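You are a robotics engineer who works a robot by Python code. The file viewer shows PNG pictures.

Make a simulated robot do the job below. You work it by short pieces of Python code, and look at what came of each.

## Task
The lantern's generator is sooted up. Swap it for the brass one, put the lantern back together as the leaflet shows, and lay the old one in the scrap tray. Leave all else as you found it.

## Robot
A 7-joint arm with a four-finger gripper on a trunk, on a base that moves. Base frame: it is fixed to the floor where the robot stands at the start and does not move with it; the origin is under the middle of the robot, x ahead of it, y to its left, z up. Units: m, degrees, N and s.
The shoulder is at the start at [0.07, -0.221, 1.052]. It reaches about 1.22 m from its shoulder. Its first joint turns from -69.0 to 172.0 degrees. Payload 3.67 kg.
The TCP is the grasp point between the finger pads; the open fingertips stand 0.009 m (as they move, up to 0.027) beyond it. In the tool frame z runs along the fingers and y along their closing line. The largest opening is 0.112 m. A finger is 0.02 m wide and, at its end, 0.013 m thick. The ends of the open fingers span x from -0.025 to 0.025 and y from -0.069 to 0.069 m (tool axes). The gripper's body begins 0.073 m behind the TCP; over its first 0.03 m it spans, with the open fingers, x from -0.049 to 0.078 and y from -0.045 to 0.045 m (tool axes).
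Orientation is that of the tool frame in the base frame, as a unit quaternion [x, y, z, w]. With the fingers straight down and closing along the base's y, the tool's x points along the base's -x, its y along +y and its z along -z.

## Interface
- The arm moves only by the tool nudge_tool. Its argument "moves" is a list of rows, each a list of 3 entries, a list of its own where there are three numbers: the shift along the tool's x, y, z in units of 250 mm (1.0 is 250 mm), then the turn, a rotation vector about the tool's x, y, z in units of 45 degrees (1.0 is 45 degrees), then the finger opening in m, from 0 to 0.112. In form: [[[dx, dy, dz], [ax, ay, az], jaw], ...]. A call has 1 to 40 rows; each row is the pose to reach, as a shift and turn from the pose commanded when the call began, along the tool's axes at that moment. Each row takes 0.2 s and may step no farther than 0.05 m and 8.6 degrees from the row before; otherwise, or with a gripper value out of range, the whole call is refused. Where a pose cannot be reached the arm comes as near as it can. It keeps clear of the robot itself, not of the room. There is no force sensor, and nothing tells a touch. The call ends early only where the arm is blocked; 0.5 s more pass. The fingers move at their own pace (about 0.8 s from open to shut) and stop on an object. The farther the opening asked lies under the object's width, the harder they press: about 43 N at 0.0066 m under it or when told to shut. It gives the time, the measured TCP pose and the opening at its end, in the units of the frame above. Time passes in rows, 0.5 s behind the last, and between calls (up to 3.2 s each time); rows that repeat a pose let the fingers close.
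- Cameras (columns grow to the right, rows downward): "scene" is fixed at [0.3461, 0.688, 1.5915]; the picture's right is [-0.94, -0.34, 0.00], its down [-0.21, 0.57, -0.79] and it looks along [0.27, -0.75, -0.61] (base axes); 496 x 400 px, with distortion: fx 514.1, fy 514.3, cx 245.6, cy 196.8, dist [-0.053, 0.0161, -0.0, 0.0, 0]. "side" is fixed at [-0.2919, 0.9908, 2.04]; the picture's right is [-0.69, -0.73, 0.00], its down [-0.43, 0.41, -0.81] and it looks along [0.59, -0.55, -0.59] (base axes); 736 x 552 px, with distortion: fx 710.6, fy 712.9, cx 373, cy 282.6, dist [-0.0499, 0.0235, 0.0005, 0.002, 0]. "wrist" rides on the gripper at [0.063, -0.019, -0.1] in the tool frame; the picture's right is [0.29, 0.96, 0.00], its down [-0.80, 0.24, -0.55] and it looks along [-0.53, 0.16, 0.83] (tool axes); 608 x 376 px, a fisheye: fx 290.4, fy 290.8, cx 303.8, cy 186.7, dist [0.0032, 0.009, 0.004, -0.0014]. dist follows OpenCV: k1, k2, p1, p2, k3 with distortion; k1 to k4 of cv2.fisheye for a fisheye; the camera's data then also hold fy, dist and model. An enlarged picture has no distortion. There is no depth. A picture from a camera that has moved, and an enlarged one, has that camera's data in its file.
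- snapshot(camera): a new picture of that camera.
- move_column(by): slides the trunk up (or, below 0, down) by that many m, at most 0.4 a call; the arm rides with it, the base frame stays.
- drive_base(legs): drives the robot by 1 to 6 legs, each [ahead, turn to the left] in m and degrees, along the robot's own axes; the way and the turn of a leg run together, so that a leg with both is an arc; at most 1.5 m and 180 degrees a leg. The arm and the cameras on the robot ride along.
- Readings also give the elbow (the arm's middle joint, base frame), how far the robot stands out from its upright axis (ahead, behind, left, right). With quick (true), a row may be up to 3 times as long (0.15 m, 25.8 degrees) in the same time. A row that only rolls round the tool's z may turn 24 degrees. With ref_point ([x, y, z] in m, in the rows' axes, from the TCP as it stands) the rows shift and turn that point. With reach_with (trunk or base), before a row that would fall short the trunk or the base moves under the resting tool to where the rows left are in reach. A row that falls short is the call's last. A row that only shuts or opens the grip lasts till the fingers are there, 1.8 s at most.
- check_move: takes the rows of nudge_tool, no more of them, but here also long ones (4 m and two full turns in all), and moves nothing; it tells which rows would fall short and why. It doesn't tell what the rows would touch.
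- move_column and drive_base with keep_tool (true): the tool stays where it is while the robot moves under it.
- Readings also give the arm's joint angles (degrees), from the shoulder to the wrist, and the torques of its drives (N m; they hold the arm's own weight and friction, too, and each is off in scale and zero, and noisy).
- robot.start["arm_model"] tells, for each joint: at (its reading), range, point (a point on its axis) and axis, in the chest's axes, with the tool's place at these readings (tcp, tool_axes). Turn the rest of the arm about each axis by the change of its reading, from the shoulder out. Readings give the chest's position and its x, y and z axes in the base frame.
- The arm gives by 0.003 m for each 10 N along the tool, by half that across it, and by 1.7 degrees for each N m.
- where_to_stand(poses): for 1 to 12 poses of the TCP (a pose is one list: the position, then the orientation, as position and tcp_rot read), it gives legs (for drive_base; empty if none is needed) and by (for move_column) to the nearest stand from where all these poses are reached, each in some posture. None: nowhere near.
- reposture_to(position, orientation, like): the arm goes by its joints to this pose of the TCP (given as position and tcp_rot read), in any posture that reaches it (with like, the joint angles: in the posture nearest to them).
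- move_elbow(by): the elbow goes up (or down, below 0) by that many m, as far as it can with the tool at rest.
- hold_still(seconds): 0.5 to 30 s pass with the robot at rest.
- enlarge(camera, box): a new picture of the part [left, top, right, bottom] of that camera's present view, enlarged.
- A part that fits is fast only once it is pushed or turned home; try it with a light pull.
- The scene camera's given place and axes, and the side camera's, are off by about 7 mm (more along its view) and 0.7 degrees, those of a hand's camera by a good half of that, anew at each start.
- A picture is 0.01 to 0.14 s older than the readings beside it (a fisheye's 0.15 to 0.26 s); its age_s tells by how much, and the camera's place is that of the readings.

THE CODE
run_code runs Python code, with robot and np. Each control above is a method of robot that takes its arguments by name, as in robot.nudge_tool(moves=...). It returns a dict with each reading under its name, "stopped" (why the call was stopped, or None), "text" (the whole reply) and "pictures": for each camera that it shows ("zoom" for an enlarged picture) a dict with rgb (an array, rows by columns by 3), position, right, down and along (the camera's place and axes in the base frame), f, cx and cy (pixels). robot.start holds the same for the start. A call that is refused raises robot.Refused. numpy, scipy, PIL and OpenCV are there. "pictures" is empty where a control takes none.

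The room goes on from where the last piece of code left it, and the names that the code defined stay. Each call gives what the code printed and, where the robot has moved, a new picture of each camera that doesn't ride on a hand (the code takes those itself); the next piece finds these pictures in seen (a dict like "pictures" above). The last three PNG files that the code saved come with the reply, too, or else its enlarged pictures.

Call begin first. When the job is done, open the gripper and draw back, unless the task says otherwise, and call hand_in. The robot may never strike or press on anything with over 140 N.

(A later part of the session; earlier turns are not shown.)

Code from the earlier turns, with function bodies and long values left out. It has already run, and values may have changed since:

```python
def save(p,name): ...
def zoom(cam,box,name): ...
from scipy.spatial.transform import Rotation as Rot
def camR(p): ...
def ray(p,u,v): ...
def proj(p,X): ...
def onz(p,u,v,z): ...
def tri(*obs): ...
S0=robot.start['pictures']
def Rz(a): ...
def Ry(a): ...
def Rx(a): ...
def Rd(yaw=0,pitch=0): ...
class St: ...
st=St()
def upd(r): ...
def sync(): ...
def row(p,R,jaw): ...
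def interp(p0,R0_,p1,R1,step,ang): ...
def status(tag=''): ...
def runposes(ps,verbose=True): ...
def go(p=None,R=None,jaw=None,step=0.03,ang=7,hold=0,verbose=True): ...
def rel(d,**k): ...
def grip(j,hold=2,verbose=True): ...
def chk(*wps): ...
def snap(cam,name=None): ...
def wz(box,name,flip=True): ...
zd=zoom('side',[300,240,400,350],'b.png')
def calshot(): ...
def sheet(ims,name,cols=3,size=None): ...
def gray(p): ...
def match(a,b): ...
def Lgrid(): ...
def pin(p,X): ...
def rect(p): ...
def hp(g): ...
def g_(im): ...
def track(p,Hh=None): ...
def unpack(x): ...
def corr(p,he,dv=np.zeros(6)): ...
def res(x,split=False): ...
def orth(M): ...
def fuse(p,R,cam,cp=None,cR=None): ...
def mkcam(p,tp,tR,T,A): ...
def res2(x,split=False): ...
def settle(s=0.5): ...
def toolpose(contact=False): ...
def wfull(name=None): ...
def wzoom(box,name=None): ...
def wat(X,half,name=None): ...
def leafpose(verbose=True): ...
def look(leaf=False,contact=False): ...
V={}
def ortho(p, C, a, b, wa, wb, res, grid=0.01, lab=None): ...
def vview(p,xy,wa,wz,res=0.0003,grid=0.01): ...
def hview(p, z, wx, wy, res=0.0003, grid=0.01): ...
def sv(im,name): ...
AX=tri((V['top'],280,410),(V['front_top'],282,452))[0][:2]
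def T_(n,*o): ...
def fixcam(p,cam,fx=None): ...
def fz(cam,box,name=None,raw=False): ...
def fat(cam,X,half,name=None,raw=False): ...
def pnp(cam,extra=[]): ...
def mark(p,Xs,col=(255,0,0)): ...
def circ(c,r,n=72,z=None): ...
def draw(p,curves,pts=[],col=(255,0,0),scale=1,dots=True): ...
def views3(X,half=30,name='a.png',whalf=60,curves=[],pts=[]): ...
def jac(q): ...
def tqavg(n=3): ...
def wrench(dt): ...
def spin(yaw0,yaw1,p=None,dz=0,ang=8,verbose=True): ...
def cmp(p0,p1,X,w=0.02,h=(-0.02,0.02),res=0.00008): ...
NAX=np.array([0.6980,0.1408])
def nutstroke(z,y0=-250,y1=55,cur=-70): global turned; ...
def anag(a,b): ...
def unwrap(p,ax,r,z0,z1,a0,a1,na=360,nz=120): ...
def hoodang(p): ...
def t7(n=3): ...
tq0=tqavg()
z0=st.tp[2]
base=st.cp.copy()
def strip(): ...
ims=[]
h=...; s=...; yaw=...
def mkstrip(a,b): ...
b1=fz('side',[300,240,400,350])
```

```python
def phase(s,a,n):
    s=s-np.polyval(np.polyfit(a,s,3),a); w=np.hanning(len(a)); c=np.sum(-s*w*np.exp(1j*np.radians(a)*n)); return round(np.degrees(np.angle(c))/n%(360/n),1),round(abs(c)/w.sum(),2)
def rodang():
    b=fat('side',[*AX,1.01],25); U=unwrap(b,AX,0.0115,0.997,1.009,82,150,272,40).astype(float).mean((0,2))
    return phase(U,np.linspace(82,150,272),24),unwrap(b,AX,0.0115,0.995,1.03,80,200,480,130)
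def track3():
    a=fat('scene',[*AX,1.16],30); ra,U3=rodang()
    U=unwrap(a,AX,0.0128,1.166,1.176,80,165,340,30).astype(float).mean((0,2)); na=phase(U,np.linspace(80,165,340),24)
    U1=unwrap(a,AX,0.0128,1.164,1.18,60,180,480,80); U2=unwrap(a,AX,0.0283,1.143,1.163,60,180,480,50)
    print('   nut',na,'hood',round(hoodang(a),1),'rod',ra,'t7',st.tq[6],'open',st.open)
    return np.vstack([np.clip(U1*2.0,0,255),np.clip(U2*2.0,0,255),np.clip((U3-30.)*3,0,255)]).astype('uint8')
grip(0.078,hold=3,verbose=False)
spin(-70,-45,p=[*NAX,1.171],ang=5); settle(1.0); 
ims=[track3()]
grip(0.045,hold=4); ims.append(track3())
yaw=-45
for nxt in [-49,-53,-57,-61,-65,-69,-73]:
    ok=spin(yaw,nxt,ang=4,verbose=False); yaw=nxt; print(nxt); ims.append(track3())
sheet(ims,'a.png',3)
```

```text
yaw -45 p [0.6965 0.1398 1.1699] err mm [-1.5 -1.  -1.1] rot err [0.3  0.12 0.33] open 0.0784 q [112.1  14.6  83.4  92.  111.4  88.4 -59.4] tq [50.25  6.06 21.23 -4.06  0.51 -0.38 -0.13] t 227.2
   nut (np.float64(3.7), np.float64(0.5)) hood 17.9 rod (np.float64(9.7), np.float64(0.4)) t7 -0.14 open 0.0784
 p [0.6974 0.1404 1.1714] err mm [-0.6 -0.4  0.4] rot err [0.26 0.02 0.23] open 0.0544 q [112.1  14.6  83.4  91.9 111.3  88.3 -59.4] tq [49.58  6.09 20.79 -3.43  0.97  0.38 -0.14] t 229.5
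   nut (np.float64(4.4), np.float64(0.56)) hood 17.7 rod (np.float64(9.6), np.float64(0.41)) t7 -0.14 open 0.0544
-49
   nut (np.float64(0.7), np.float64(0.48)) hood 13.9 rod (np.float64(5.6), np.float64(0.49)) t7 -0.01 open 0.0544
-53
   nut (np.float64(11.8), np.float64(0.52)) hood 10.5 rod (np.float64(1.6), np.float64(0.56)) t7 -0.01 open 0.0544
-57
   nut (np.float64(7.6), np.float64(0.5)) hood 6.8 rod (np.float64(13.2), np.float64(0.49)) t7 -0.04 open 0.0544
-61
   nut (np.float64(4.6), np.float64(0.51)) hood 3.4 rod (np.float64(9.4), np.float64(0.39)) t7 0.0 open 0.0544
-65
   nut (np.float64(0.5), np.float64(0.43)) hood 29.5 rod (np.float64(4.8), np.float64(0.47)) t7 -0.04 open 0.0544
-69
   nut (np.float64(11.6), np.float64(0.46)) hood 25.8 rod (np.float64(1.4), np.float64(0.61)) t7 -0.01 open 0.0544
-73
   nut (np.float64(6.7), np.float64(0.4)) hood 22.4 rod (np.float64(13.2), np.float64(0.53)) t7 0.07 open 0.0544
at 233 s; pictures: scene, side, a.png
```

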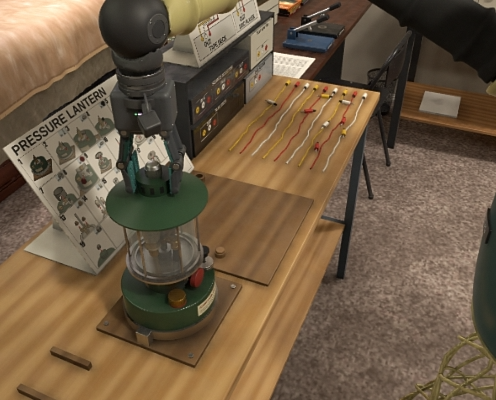

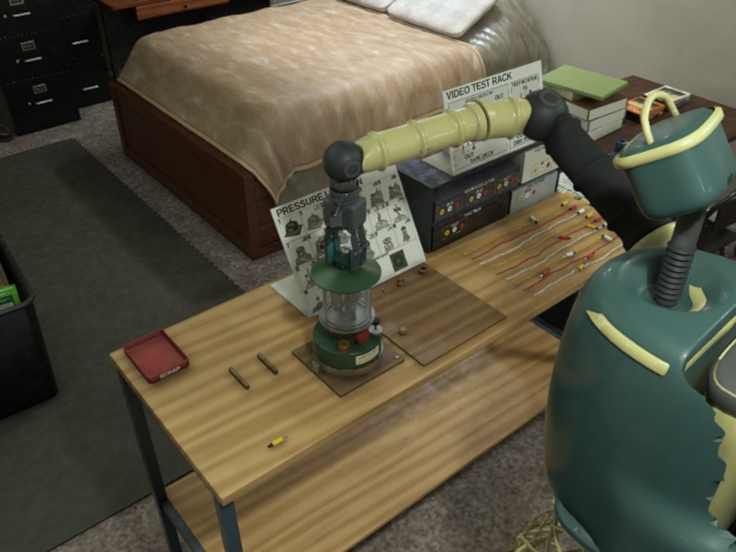

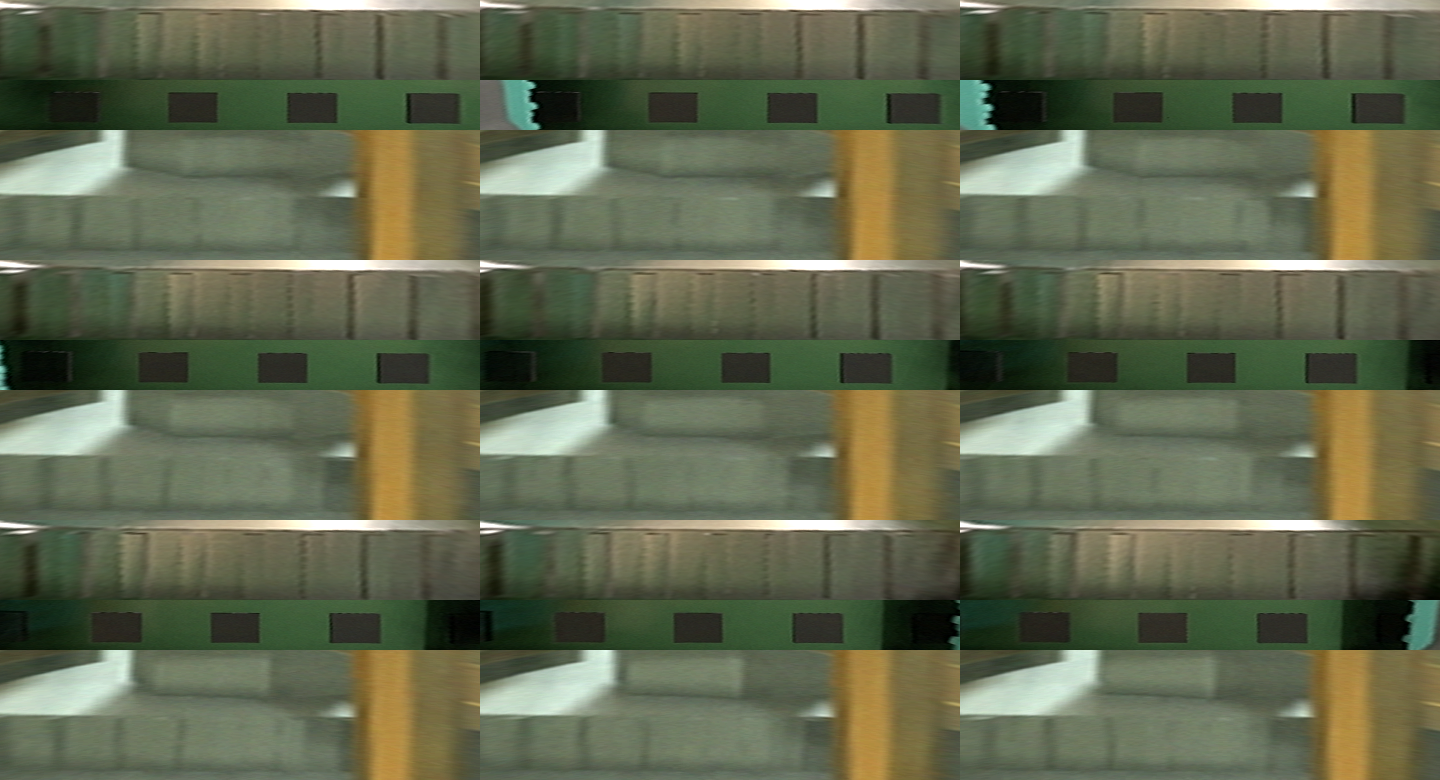

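```python
ims=[]
for nxt in [-77,-81,-85,-89,-93,-97,-101,-105,-109]:
    ok=spin(yaw,nxt,ang=4,verbose=False); yaw=nxt; t=st.tq[6]; print(nxt,Rot.from_matrix(st.R@st.cR.T).as_rotvec(degrees=True)[2].round(2)); ims.append(track3())
    if not ok or t>0.35: break
sheet(ims,'a.png',3)
```

```text
-77 0.81
   nut (np.float64(4.2), np.float64(0.4)) hood 19.0 rod (np.float64(9.9), np.float64(0.43)) t7 0.04 open 0.0544
-81 0.73
   nut (np.float64(14.7), np.float64(0.23)) hood 14.6 rod (np.float64(5.0), np.float64(0.47)) t7 -0.05 open 0.0544
-85 0.59
   nut (np.float64(8.1), np.float64(0.32)) hood 10.3 rod (np.float64(1.4), np.float64(0.6)) t7 0.2 open 0.0544
-89 0.62
   nut (np.float64(8.2), np.float64(0.07)) hood 6.9 rod (np.float64(13.4), np.float64(0.54)) t7 0.07 open 0.0544
-93 0.73
   nut (np.float64(6.2), np.float64(0.31)) hood 3.1 rod (np.float64(9.9), np.float64(0.43)) t7 0.04 open 0.0544
-97 0.84
   nut (np.float64(2.1), np.float64(0.22)) hood 27.6 rod (np.float64(5.1), np.float64(0.47)) t7 0.08 open 0.0544
-101 1.02
   nut (np.float64(11.1), np.float64(0.21)) hood 22.6 rod (np.float64(2.0), np.float64(0.62)) t7 0.04 open 0.0544
-105 0.94
   nut (np.float64(11.8), np.float64(1.33)) hood 17.5 rod (np.float64(13.7), np.float64(0.57)) t7 0.22 open 0.0544
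-109 1.02
   nut (np.float64(13.6), np.float64(2.61)) hood 13.4 rod (np.float64(10.5), np.float64(0.46)) t7 0.17 open 0.0544
at 238 s; pictures: scene, side, a.png
```

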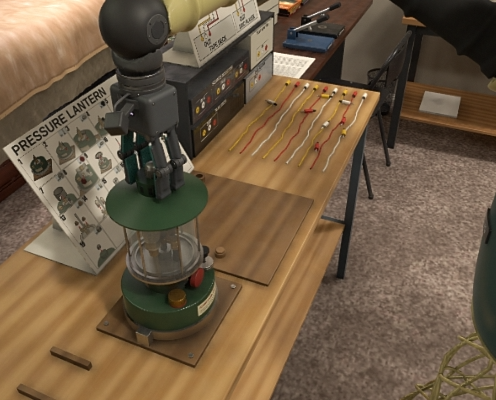

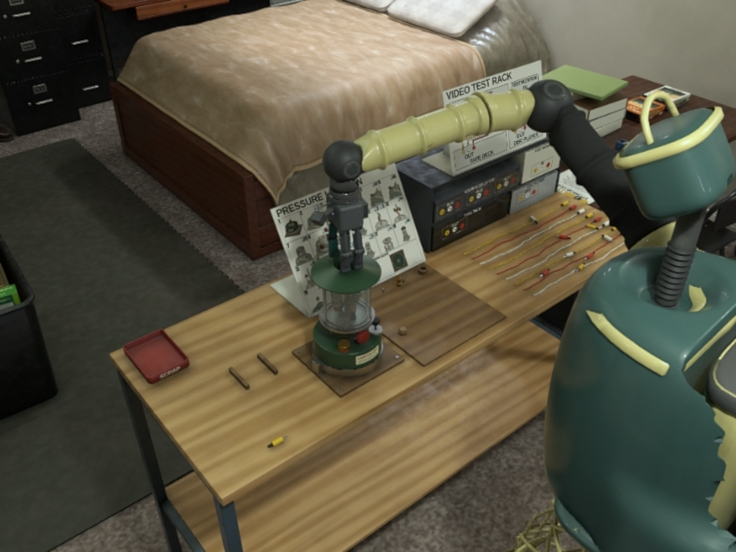

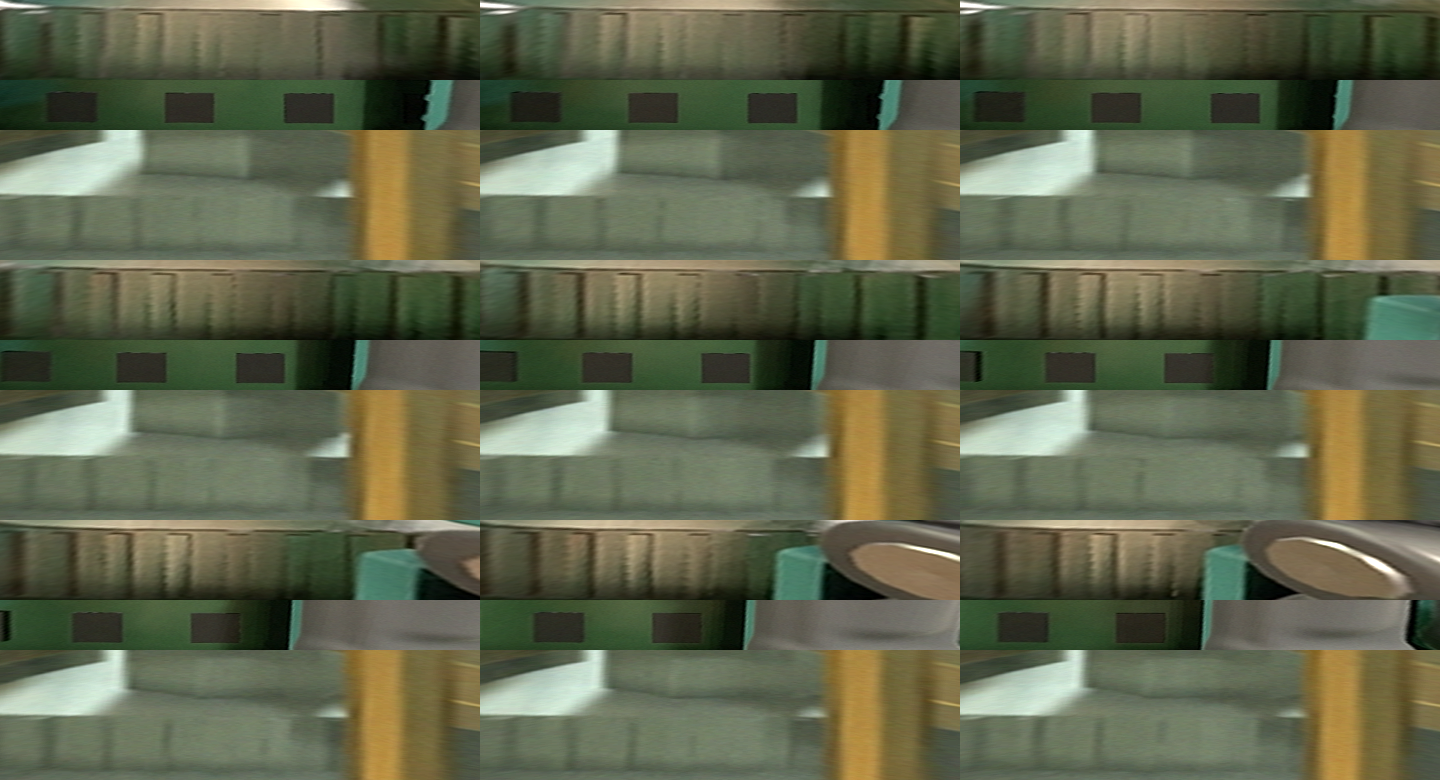

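```python
spin(-109,-108,verbose=False)
grip(0.078,hold=3,verbose=False)
spin(-108,-85,p=[*NAX,1.1925],ang=5,verbose=False); grip(0.046,hold=3); settle(0.5)
ims=[track3()]
grip(0.0,hold=3); ims.append(track3())
yaw=-85
for nxt in [-81,-77,-73,-69,-65,-61,-57]:
    ok=spin(yaw,nxt,ang=4,verbose=False); yaw=nxt; print(nxt); ims.append(track3())
sheet(ims,'a.png',3)
```

```text
p [0.6975 0.1395 1.1925] err mm [-0.5 -1.3  0. ] rot err [ 0.08 -0.08  0.27] open 0.0459 q [117.1  13.9  79.3  90.9 116.1  86.1 -21.5] tq [48.62  6.97 20.35 -5.76  0.68 -0.3  -0.17] t 242.1
   nut (np.float64(2.1), np.float64(0.1)) hood 14.7 rod (np.float64(10.4), np.float64(0.44)) t7 -0.14 open 0.0459
 p [0.6977 0.1406 1.1931] err mm [-0.3 -0.2  0.6] rot err [ 0.08 -0.08  0.27] open 0.0211 q [117.1  13.8  79.3  90.8 116.1  86.1 -21.5] tq [48.55  5.02 20.23 -4.48  1.12 -0.5  -0.21] t 244.0
   nut (np.float64(8.7), np.float64(2.35)) hood 14.8 rod (np.float64(10.5), np.float64(0.46)) t7 -0.21 open 0.0211
-81
   nut (np.float64(0.6), np.float64(2.59)) hood 15.0 rod (np.float64(10.7), np.float64(0.45)) t7 -0.31 open 0.0211
-77
   nut (np.float64(9.6), np.float64(2.04)) hood 15.3 rod (np.float64(10.6), np.float64(0.48)) t7 -0.35 open 0.0211
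-73
   nut (np.float64(3.7), np.float64(1.32)) hood 15.6 rod (np.float64(10.8), np.float64(0.43)) t7 -0.32 open 0.0211
-69
   nut (np.float64(10.5), np.float64(0.12)) hood 15.9 rod (np.float64(10.9), np.float64(0.45)) t7 -0.28 open 0.0211
-65
   nut (np.float64(9.0), np.float64(0.35)) hood 16.2 rod (np.float64(11.0), np.float64(0.45)) t7 -0.21 open 0.0211
-61
   nut (np.float64(9.9), np.float64(0.26)) hood 16.4 rod (np.float64(11.2), np.float64(0.49)) t7 -0.32 open 0.0211
-57
   nut (np.float64(1.6), np.float64(0.79)) hood 16.6 rod (np.float64(11.3), np.float64(0.51)) t7 -0.16 open 0.0211
at 248 s; pictures: scene, side, a.png
```

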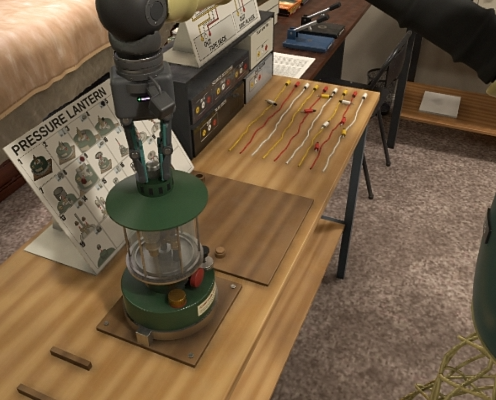

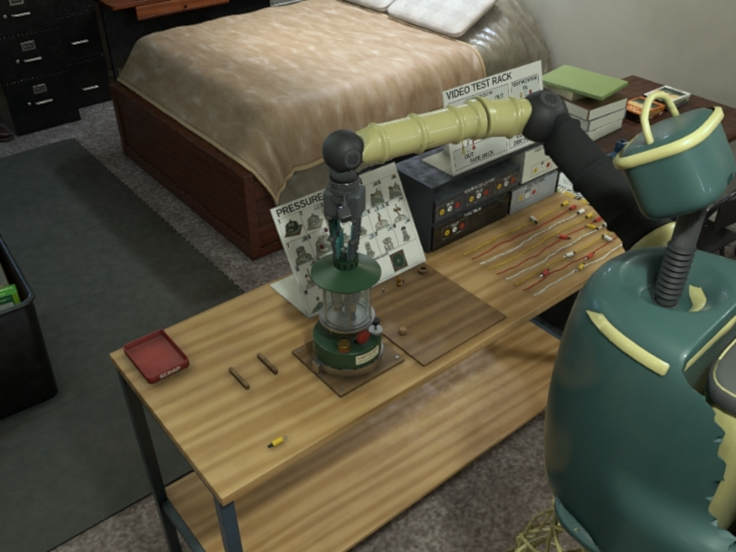

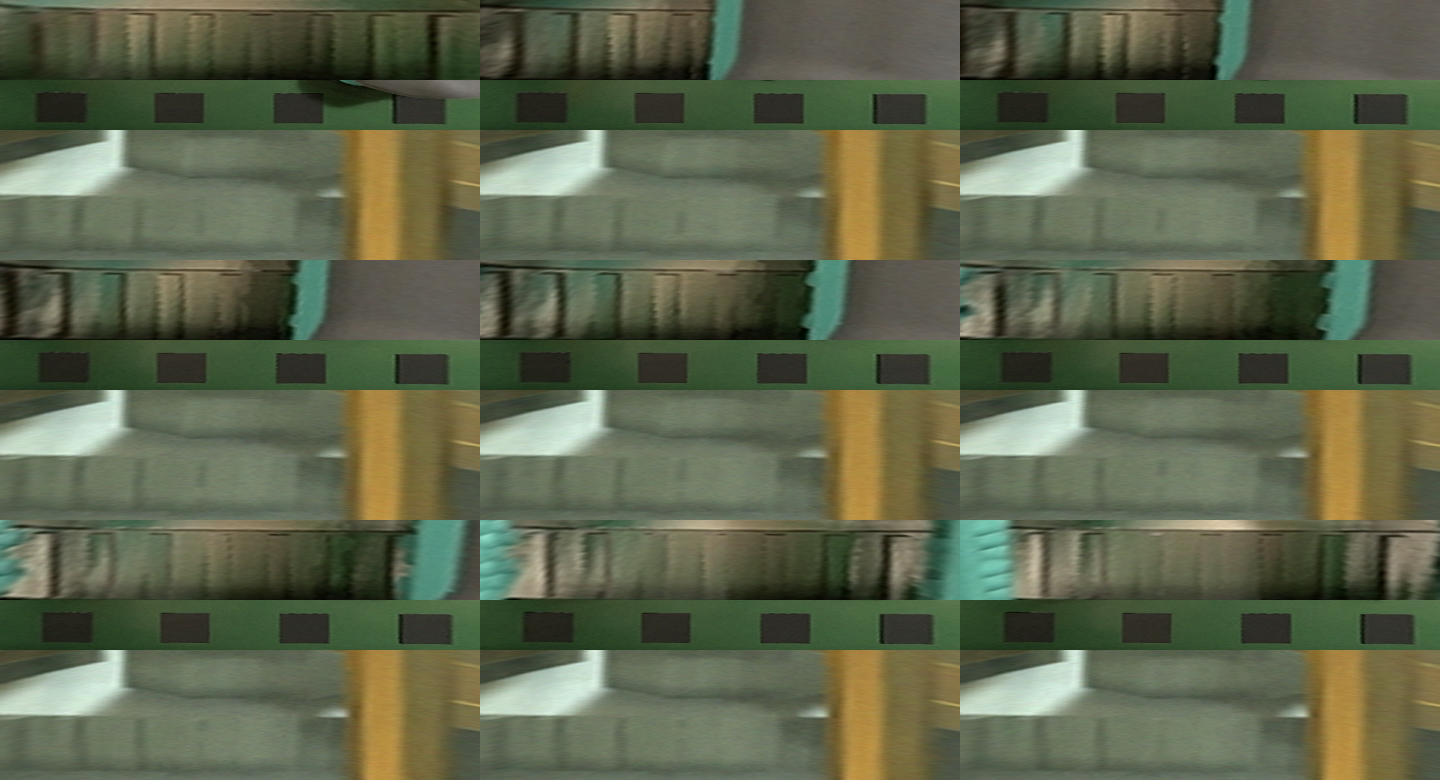

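```python
nturn=28
toolpose(True); z0=st.tp[2]
spin(-57,55,p=[*NAX,1.1935],dz=0.0005,ang=6); nturn+=112; track3()
rel([0,0,0.0025],step=0.001,verbose=False); toolpose(True); print('rise',(st.tp[2]-z0)*1000,'lag',(st.cp[2]-st.tp[2])*1000)
def nutstroke(z,y0=-245,y1=55,cur=55):
    global nturn
    go([*NAX,st.tp[2]],step=0.002,verbose=False); grip(0.046,hold=2,verbose=False)
    spin(cur,y0,p=[*NAX,z],ang=15,verbose=False); settle(1.0); go(hold=1,verbose=False)
    grip(0.0,hold=2,verbose=False); toolpose(True); z0=st.tp[2]; status('gripped')
    go([*NAX,z0+0.001],verbose=False)
    ys=np.linspace(y0,y1,4)
    for a,b in zip(ys[:-1],ys[1:]):
        if not spin(a,b,dz=(b-a)/360*0.001,ang=10): return None
    nturn+=y1-y0; track3()
    rel([0,0,0.0025],step=0.001,verbose=False); toolpose(True); print('turned',nturn,'rise',(st.tp[2]-z0)*1000,'lag',(st.cp[2]-st.tp[2])*1000)
    return st.cp[2]-st.tp[2]
if st.cp[2]-st.tp[2]>0.0015: lag=nutstroke(1.1925)
views3([*AX,1.18],name='a.png')
```

```text
yaw 55 p [0.6978 0.1406 1.1934] err mm [-0.2 -0.2 -0.6] rot err [ 0.05 -0.1   0.18] open 0.0211 q [ 105.9   14.5   93.7   90.8  105.5   97.2 -157.4] tq [51.51  4.92 21.66 -1.01  1.02  0.26 -0.25] t 252.1
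   nut (np.float64(9.7), np.float64(0.47)) hood 17.1 rod (np.float64(11.2), np.float64(0.53)) t7 -0.25 open 0.0211
rise 0.42315802275694203 lag 3.172401641325706
gripped p [0.6984 0.1401 1.1938] err mm [ 0.4 -0.7  1.3] rot err [ 0.16  0.04 -0.09] open 0.0219 q [135.4   6.1  54.7  90.8 138.9  69.2 125.5] tq [44.07 10.16 15.09 -8.93  0.79  0.5  -0.17] t 261.9
yaw -145 p [0.6983 0.1409 1.1926] err mm [ 0.3  0.1 -2.4] rot err [-0.22 -0.07  0.17] open 0.0217 q [122.9  12.3  71.8  90.8 122.2  80.8  35.5] tq [51.42  8.09 21.84 -7.68  0.76 -0.45 -0.07] t 264.7
yaw -45 p [0.6983 0.1409 1.1929] err mm [ 0.3  0.1 -2.4] rot err [-0.11  0.04  0.18] open 0.0217 q [112.7  14.3  84.9  90.7 111.9  90.6 -59.7] tq [52.68  6.45 23.44 -4.31  1.09 -0.24 -0.11] t 267.0
yaw 55 p [0.6974 0.1412 1.193 ] err mm [-0.6  0.4 -2.6] rot err [-0.1  -0.05  0.28] open 0.0217 q [ 105.6   14.4   94.    90.8  105.2   97.5 -157.3] tq [52.97  4.14 24.38 -1.55  1.13 -0.11 -0.16] t 269.3
   nut (np.float64(10.8), np.float64(0.48)) hood 16.8 rod (np.float64(11.5), np.float64(0.5)) t7 -0.16 open 0.0217
turned 440 rise -0.3065078575765767 lag 4.639841190909877
at 270 s; pictures: scene, side, a.png
```

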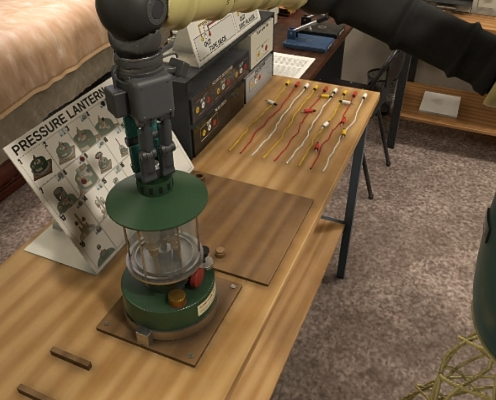

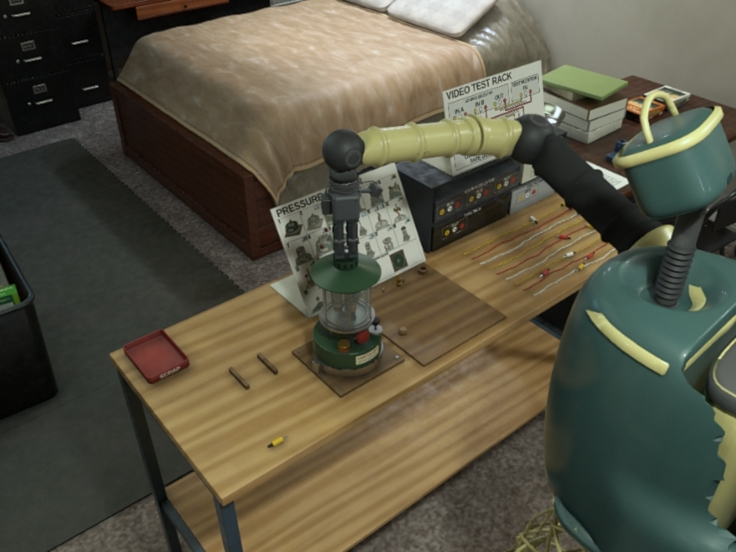

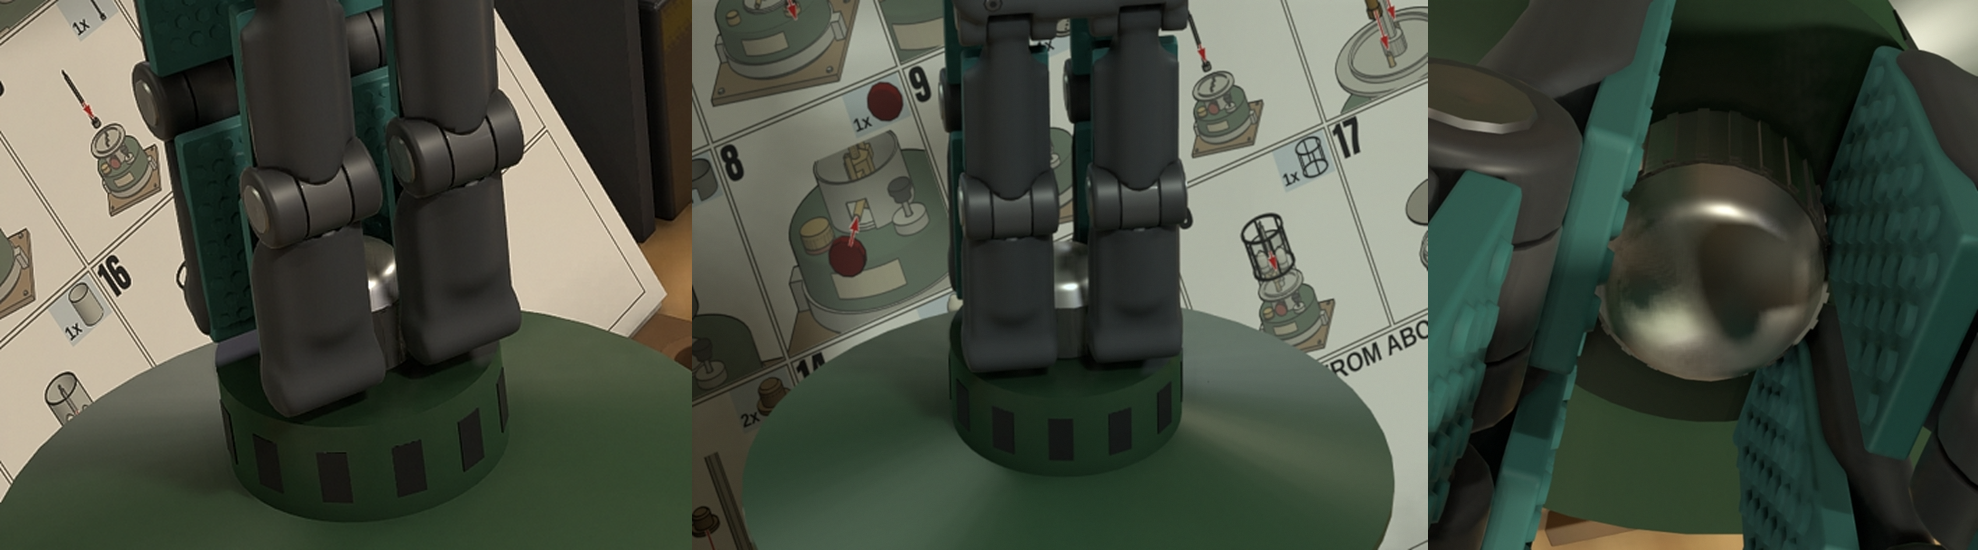

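```python
def nutstroke(z,y0=-245,y1=55,cur=55):
    global nturn
    go([*NAX,st.tp[2]],step=0.002,verbose=False); grip(0.046,hold=2,verbose=False)
    spin(cur,-60,p=[*NAX,z],ang=15,verbose=False)
    a=fat('scene',[*AX,1.18],36); NI.append(vview(a,AX,(-0.02,0.02),(1.152,1.197),0.0001,0.005))
    spin(-60,y0,p=[*NAX,z],ang=15,verbose=False); settle(1.0); go(hold=1,verbose=False)
    grip(0.0,hold=2,verbose=False); toolpose(True); z0=st.tp[2]; status('gripped')
    go([*NAX,z+0.001],verbose=False)
    ys=np.linspace(y0,y1,4)
    for a,b in zip(ys[:-1],ys[1:]):
        if not spin(a,b,dz=(b-a)/360*0.001,ang=10,verbose=False): return None
    nturn+=y1-y0; track3()
    rel([0,0,0.003],step=0.001,verbose=False); toolpose(True); print('turned',nturn,'rise',(st.tp[2]-z0)*1000,'lag',(st.cp[2]-st.tp[2])*1000)
    return st.cp[2]-st.tp[2]
NI=[vview(V['nut0'][0],AX,(-0.02,0.02),(1.152,1.197),0.0001,0.005)]
z=1.193
for k in range(3):
    lag=nutstroke(z); z+=0.0008
    if lag is None or lag<0.0018: break
sheet(NI,'b.png',4)
views3([*AX,1.18],name='a.png')
```

```text
gripped p [0.6973 0.1405 1.193 ] err mm [-0.7 -0.3  0. ] rot err [ 0.1  -0.06 -0.09] open 0.022 q [134.7   6.6  55.9  90.8 137.6  70.  126.2] tq [44.88  9.88 15.65 -8.76  1.09  0.26  0.  ] t 280.2
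   nut (np.float64(9.3), np.float64(0.49)) hood 16.8 rod (np.float64(11.6), np.float64(0.51)) t7 -0.26 open 0.0216
turned 740 rise 0.9837498149940505 lag 3.784049030892467
gripped p [0.6981 0.1406 1.1931] err mm [ 0.1 -0.2 -0.7] rot err [ 0.09  0.35 -0.09] open 0.0213 q [134.    7.   56.8  90.5 136.9  70.9 126.8] tq [44.01  9.9  16.21 -9.33  1.12 -0.01 -0.24] t 298.3
   nut (np.float64(10.6), np.float64(0.4)) hood 16.8 rod (np.float64(11.5), np.float64(0.48)) t7 -0.11 open 0.0213
turned 1040 rise 0.8386712599610657 lag 3.7899231175131387
gripped p [0.6981 0.1407 1.1962] err mm [ 0.1 -0.1  1.6] rot err [0.03 0.25 0.07] open 0.0217 q [133.8   7.2  57.2  90.5 136.4  71.1 126.9] tq [45.32  9.   15.77 -8.12  1.05  0.03 -0.2 ] t 317.4
   nut (np.float64(11.6), np.float64(0.49)) hood 16.9 rod (np.float64(11.6), np.float64(0.49)) t7 -0.06 open 0.0217
turned 1340 rise 0.1699838797248887 lag 3.3856133685854495
at 325 s; pictures: scene, side, b.png, a.png
```

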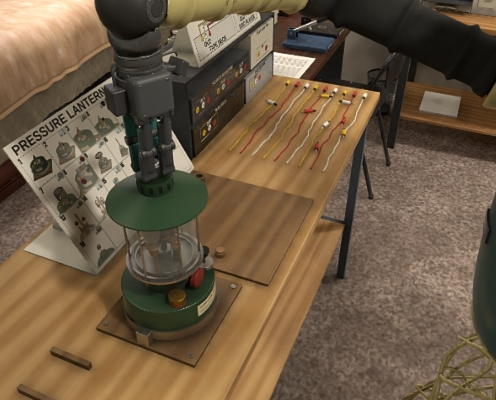

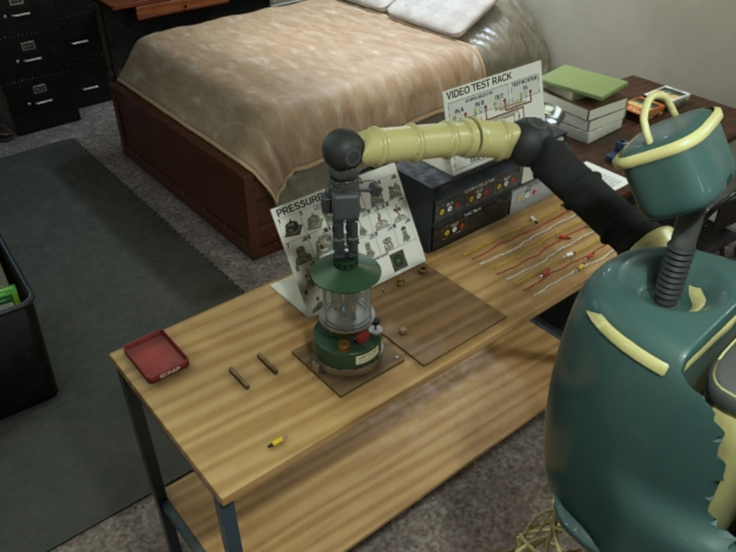

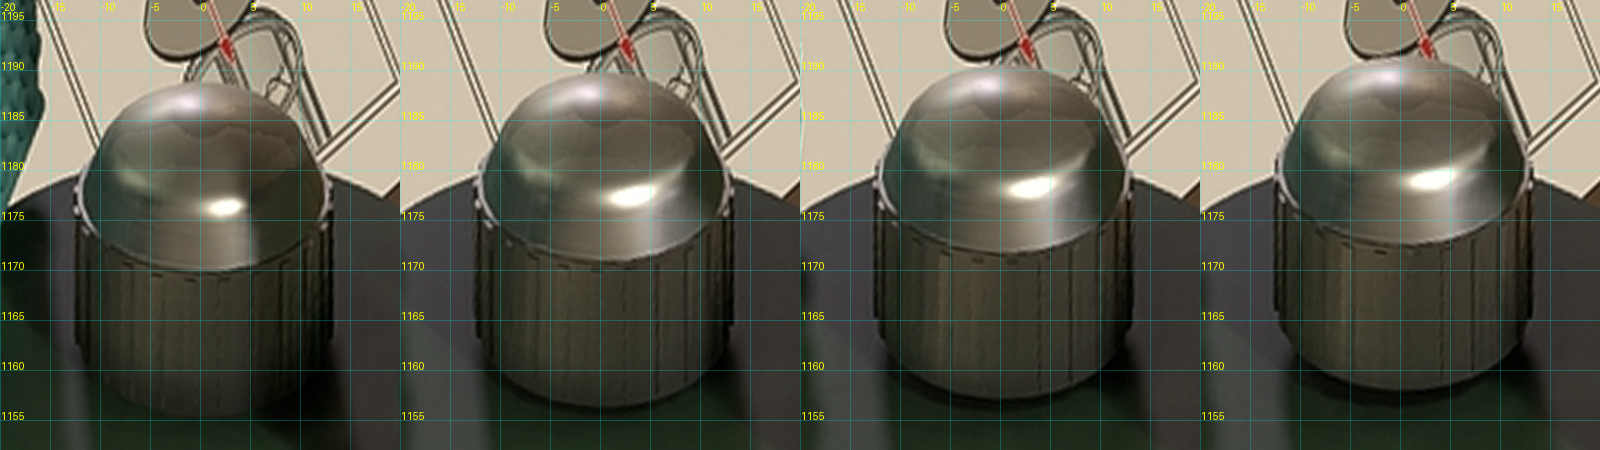

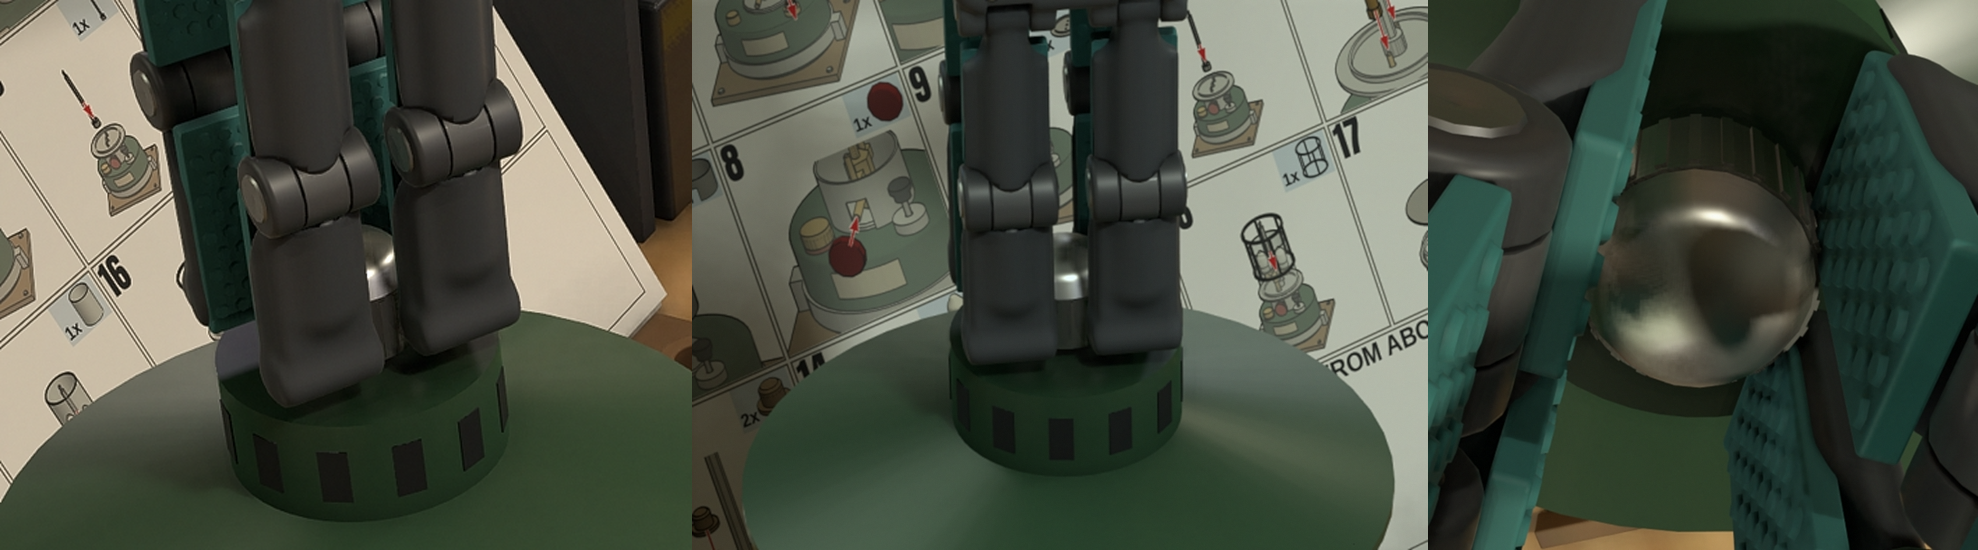

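```python
NI=[]
for k in range(4):
    lag=nutstroke(z); z+=0.00083
    if lag is None or lag<0.0018: break
sheet(NI,'b.png',4)
views3([*AX,1.18],name='a.png')
```

```text
gripped p [0.6987 0.1415 1.197 ] err mm [0.7 0.7 1.6] rot err [0.09 0.35 0.07] open 0.0216 q [133.3   7.5  58.   90.4 135.7  71.7 127.3] tq [45.62  9.48 15.94 -9.14  0.94  0.03 -0.14] t 335.4
   nut (np.float64(12.6), np.float64(0.44)) hood 16.7 rod (np.float64(11.7), np.float64(0.52)) t7 -0.17 open 0.0216
turned 1640 rise 4.813113757970111 lag -0.9533514302404456
at 344 s; pictures: scene, side, b.png, a.png
```

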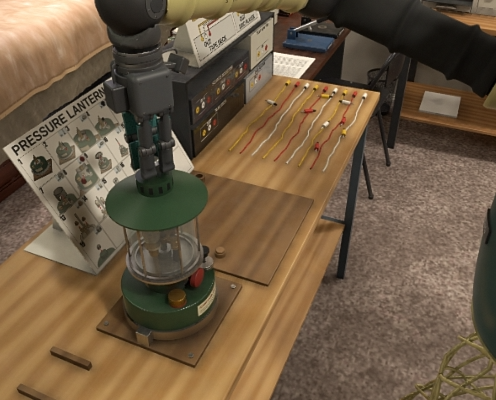

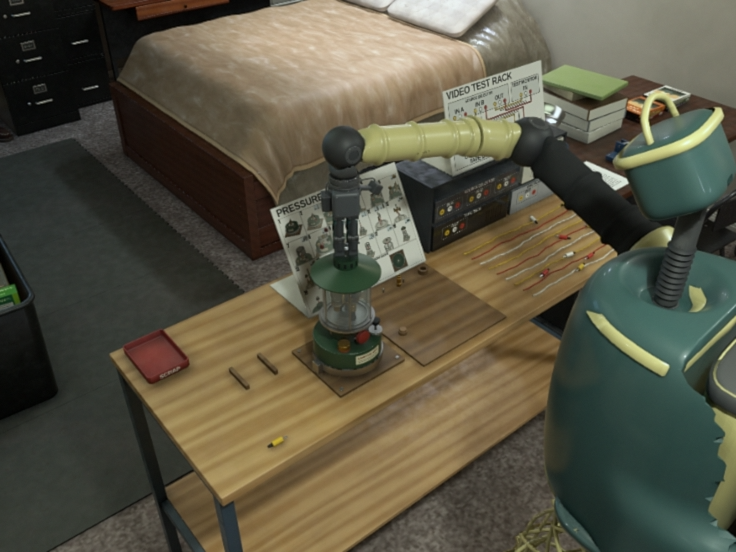

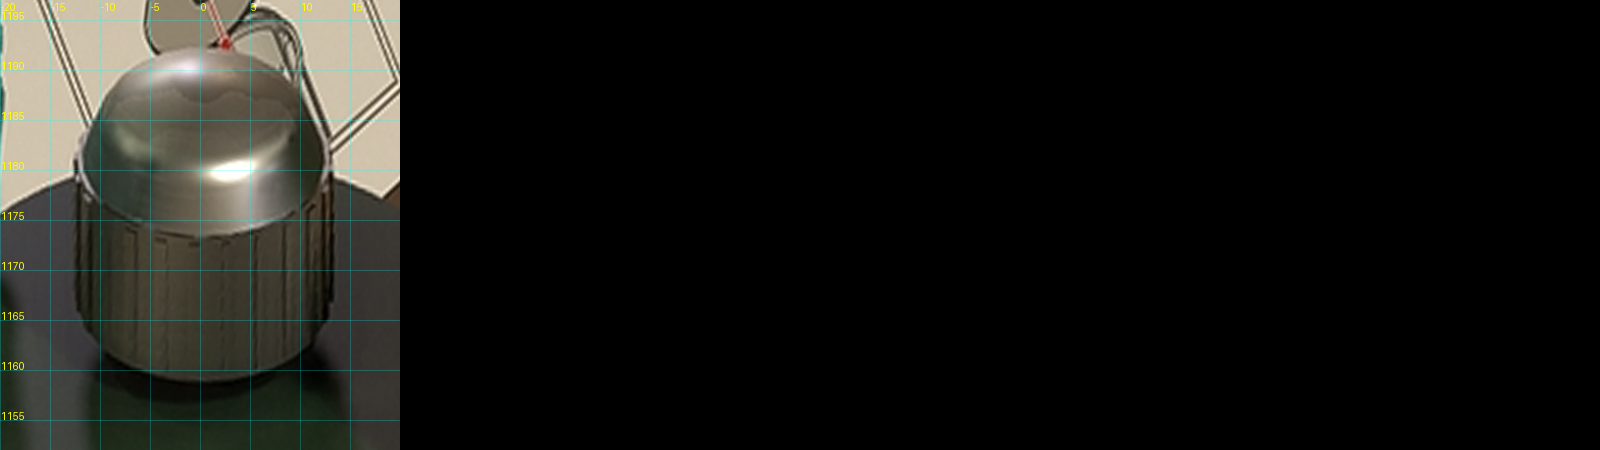

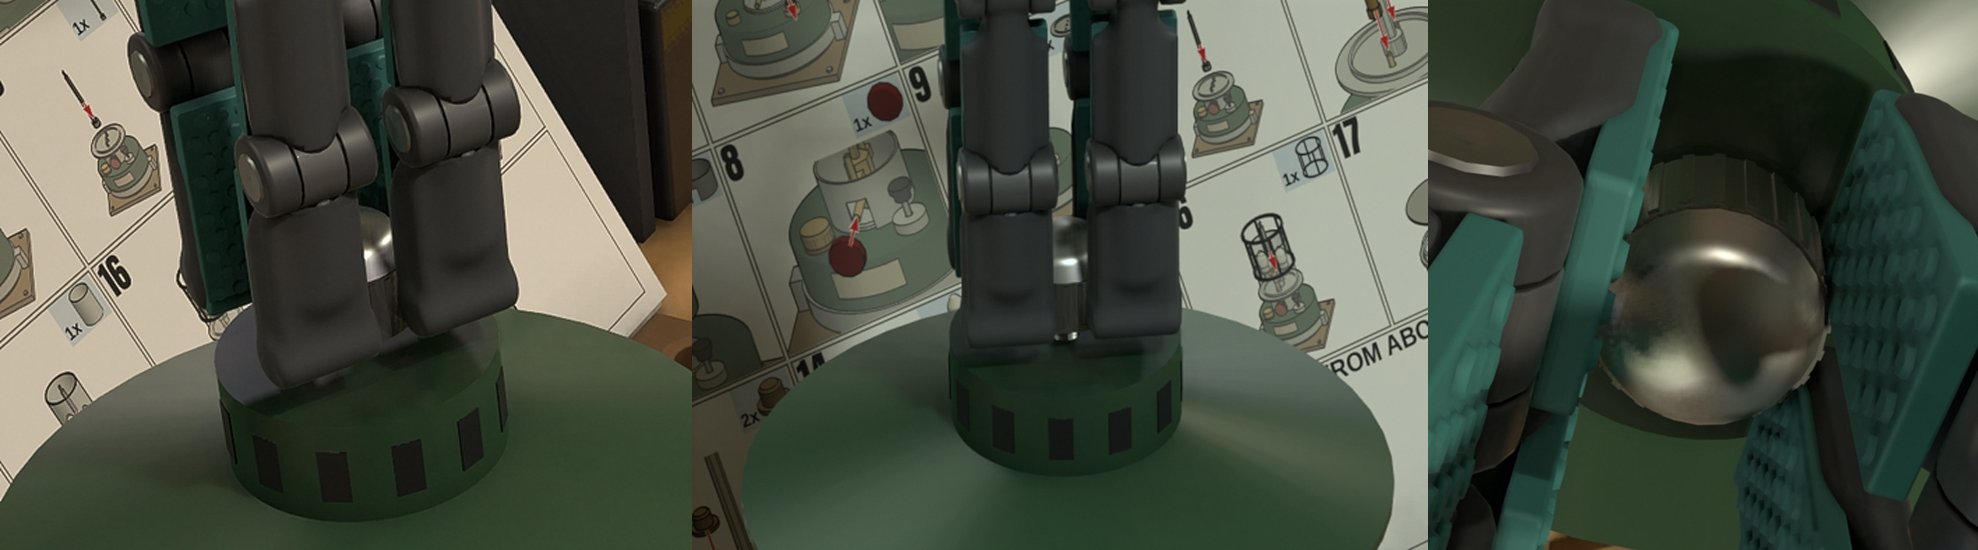

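```python
go([*NAX,1.215],step=0.004)
go([*NAX,1.235],step=0.01,verbose=False)
spin(55,-55,ang=12); look(True)
views3([*AX,1.185],name='a.png')
a,b,c=st.v3
sheet([vview(p,AX,(-0.03,0.03),(1.15,1.235),0.00014,0.005) for p in (a,b)],'b.png',2); print(st.tp)
V['stud']=wat([*AX,1.17],35,'c.png')
```

```text
p [0.6979 0.1405 1.216 ] err mm [-0.1 -0.3  1. ] rot err [ 0.31  0.16 -0.08] open 0.0216 q [ 105.8   14.1   96.2   89.5  105.6   99.7 -157.3] tq [50.85  5.42 21.77 -2.34  0.46 -0.24 -0.14] t 345.0
yaw -55 p [0.6979 0.141  1.2364] err mm [-0.1  0.2  1.4] rot err [0.16 0.3  0.23] open 0.0216 q [115.2  13.8  86.   88.4 114.6  92.9 -50.8] tq [49.88  7.03 20.58 -4.36  0.56 -0.33 -0.19] t 348.2
leaf 36 corr [0.0003 0.0995 0.0516] [ 0.0306 -0.0312 -0.0481] rms 0.04681826885541863
[0.6979 0.1407 1.2354]
at 349 s; pictures: scene, side, a.png, b.png, c.png
```

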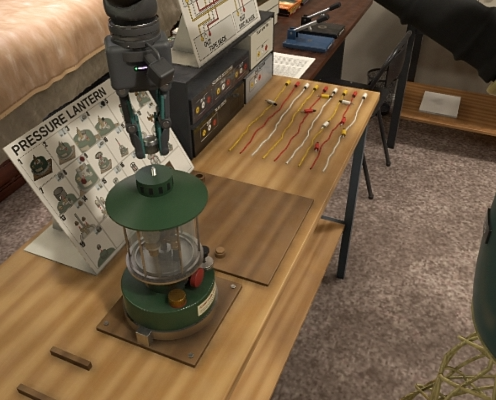

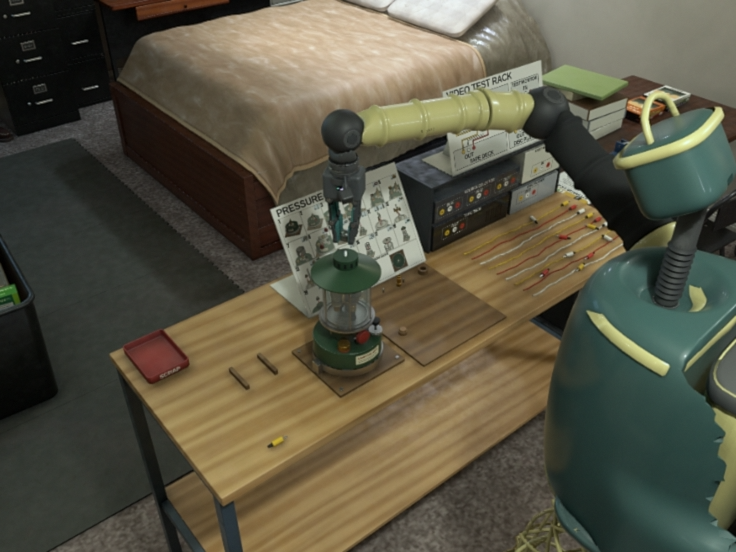

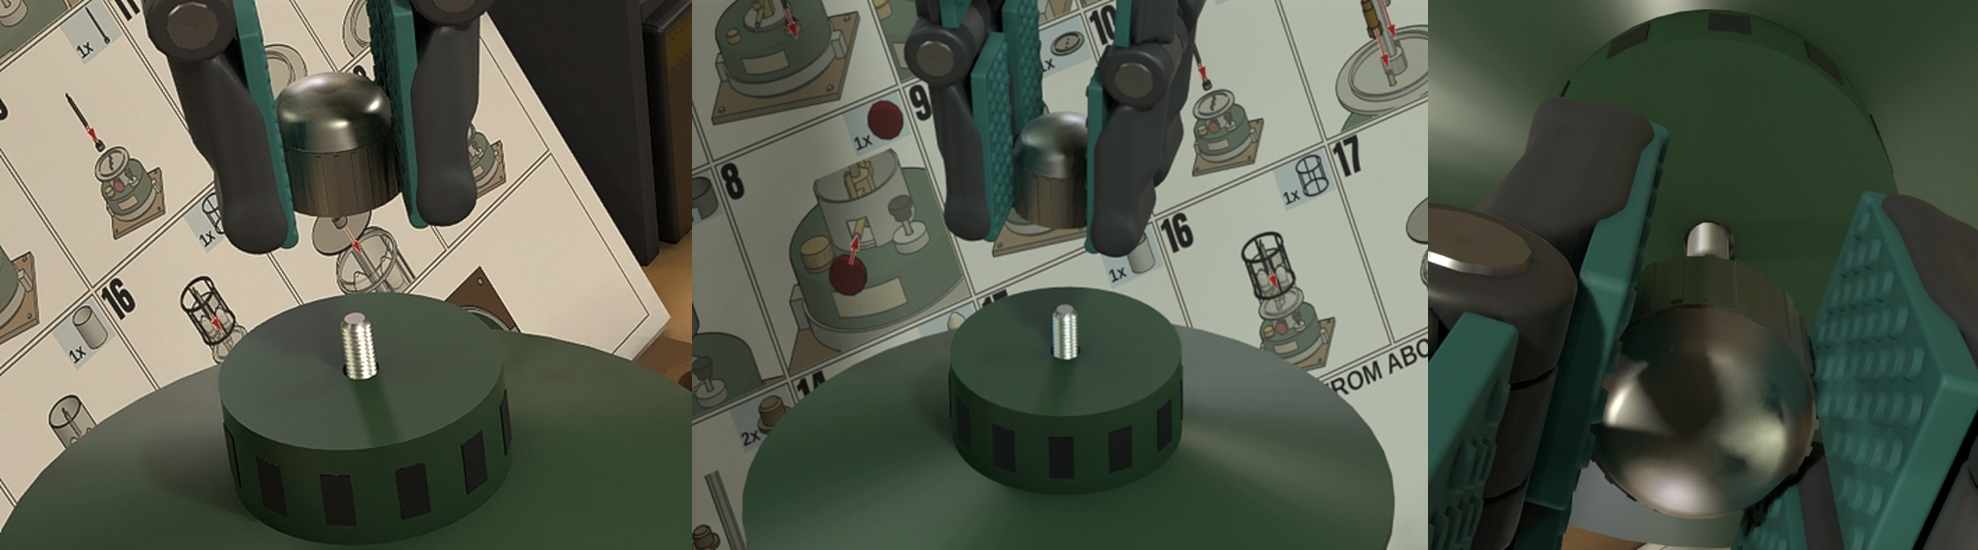

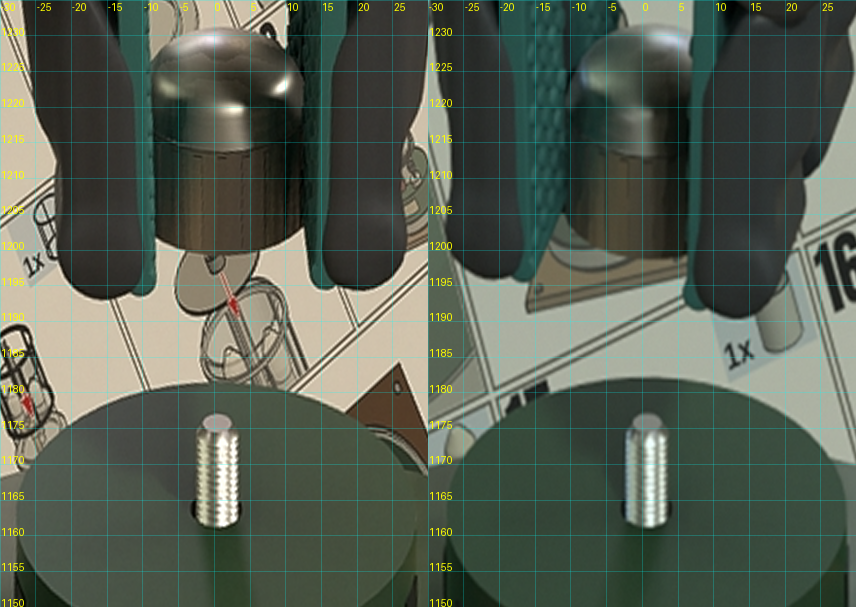

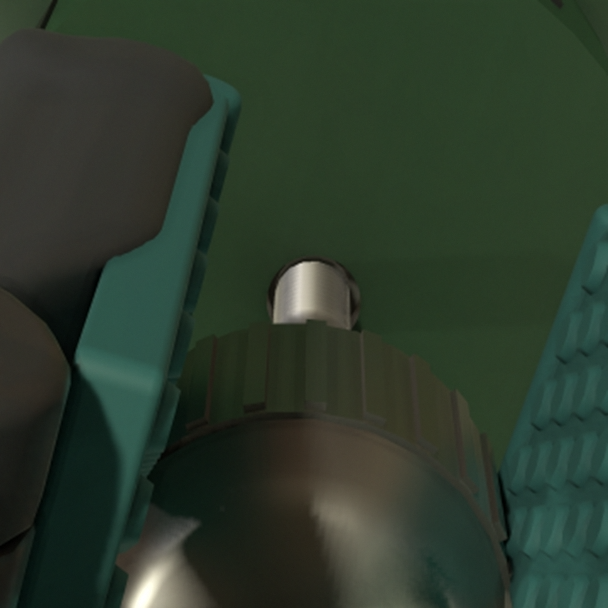

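```python
print(onz(fixcam(S0['side'],'side'),433,251,0.86), onz(fixcam(S0['side'],'side'),276,442,0.865),onz(fixcam(S0['side'],'side'),156,357,0.865))
def zmeas():
    toolpose(True); return st.tp[2]
def descend(zmin,step=0.001,lag=0.0018,xy=None,verbose=True):
    # guarded descent; returns True on contact
    log=[]
    while st.cp[2]>zmin+1e-6:
        p=st.cp.copy(); p[2]=max(zmin,p[2]-step)
        if not go(p,verbose=False): return True
        toolpose(True); l=st.tp[2]-st.cp[2]; log.append((round(st.cp[2]*1000,1),round(l*1000,1),st.tq[0]))
        if l>lag: 
            if verbose: print('contact',log,st.tp)
            return True
    if verbose: print('no contact',log,st.tp)
    return False
PNUT=np.array([0.745,-0.225])
go([*PNUT,1.235],Rd(-45),step=0.04,verbose=False)
go([*PNUT,0.93],step=0.035,verbose=False); go([*PNUT,0.898],step=0.01,hold=2); print(st.r['elbow'])
descend(0.888)
views3([*PNUT,0.88],name='a.png')
```

```text
[ 0.8774 -0.3615  0.86  ] [0.5966 0.4378 0.865 ] [1.0171 0.4921 0.865 ]
 p [ 0.7446 -0.2252  0.8983] err mm [-0.4 -0.2  0.3] rot err [-0.12  0.3  -0.18] open 0.0216 q [ 94.3  48.1  74.5 103.   90.2  77.5 -80.4] tq [46.5   2.82 22.41  1.29  0.55 -0.14 -0.16] t 354.8
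[0.4446, -0.5816, 1.2251]
contact [(np.float64(897.0), np.float64(0.9), np.float64(46.38)), (np.float64(896.0), np.float64(1.5), np.float64(44.79)), (np.float64(895.0), np.float64(2.5), np.float64(45.19))] [ 0.7439 -0.2244  0.8975]
at 356 s; pictures: scene, side, a.png
```

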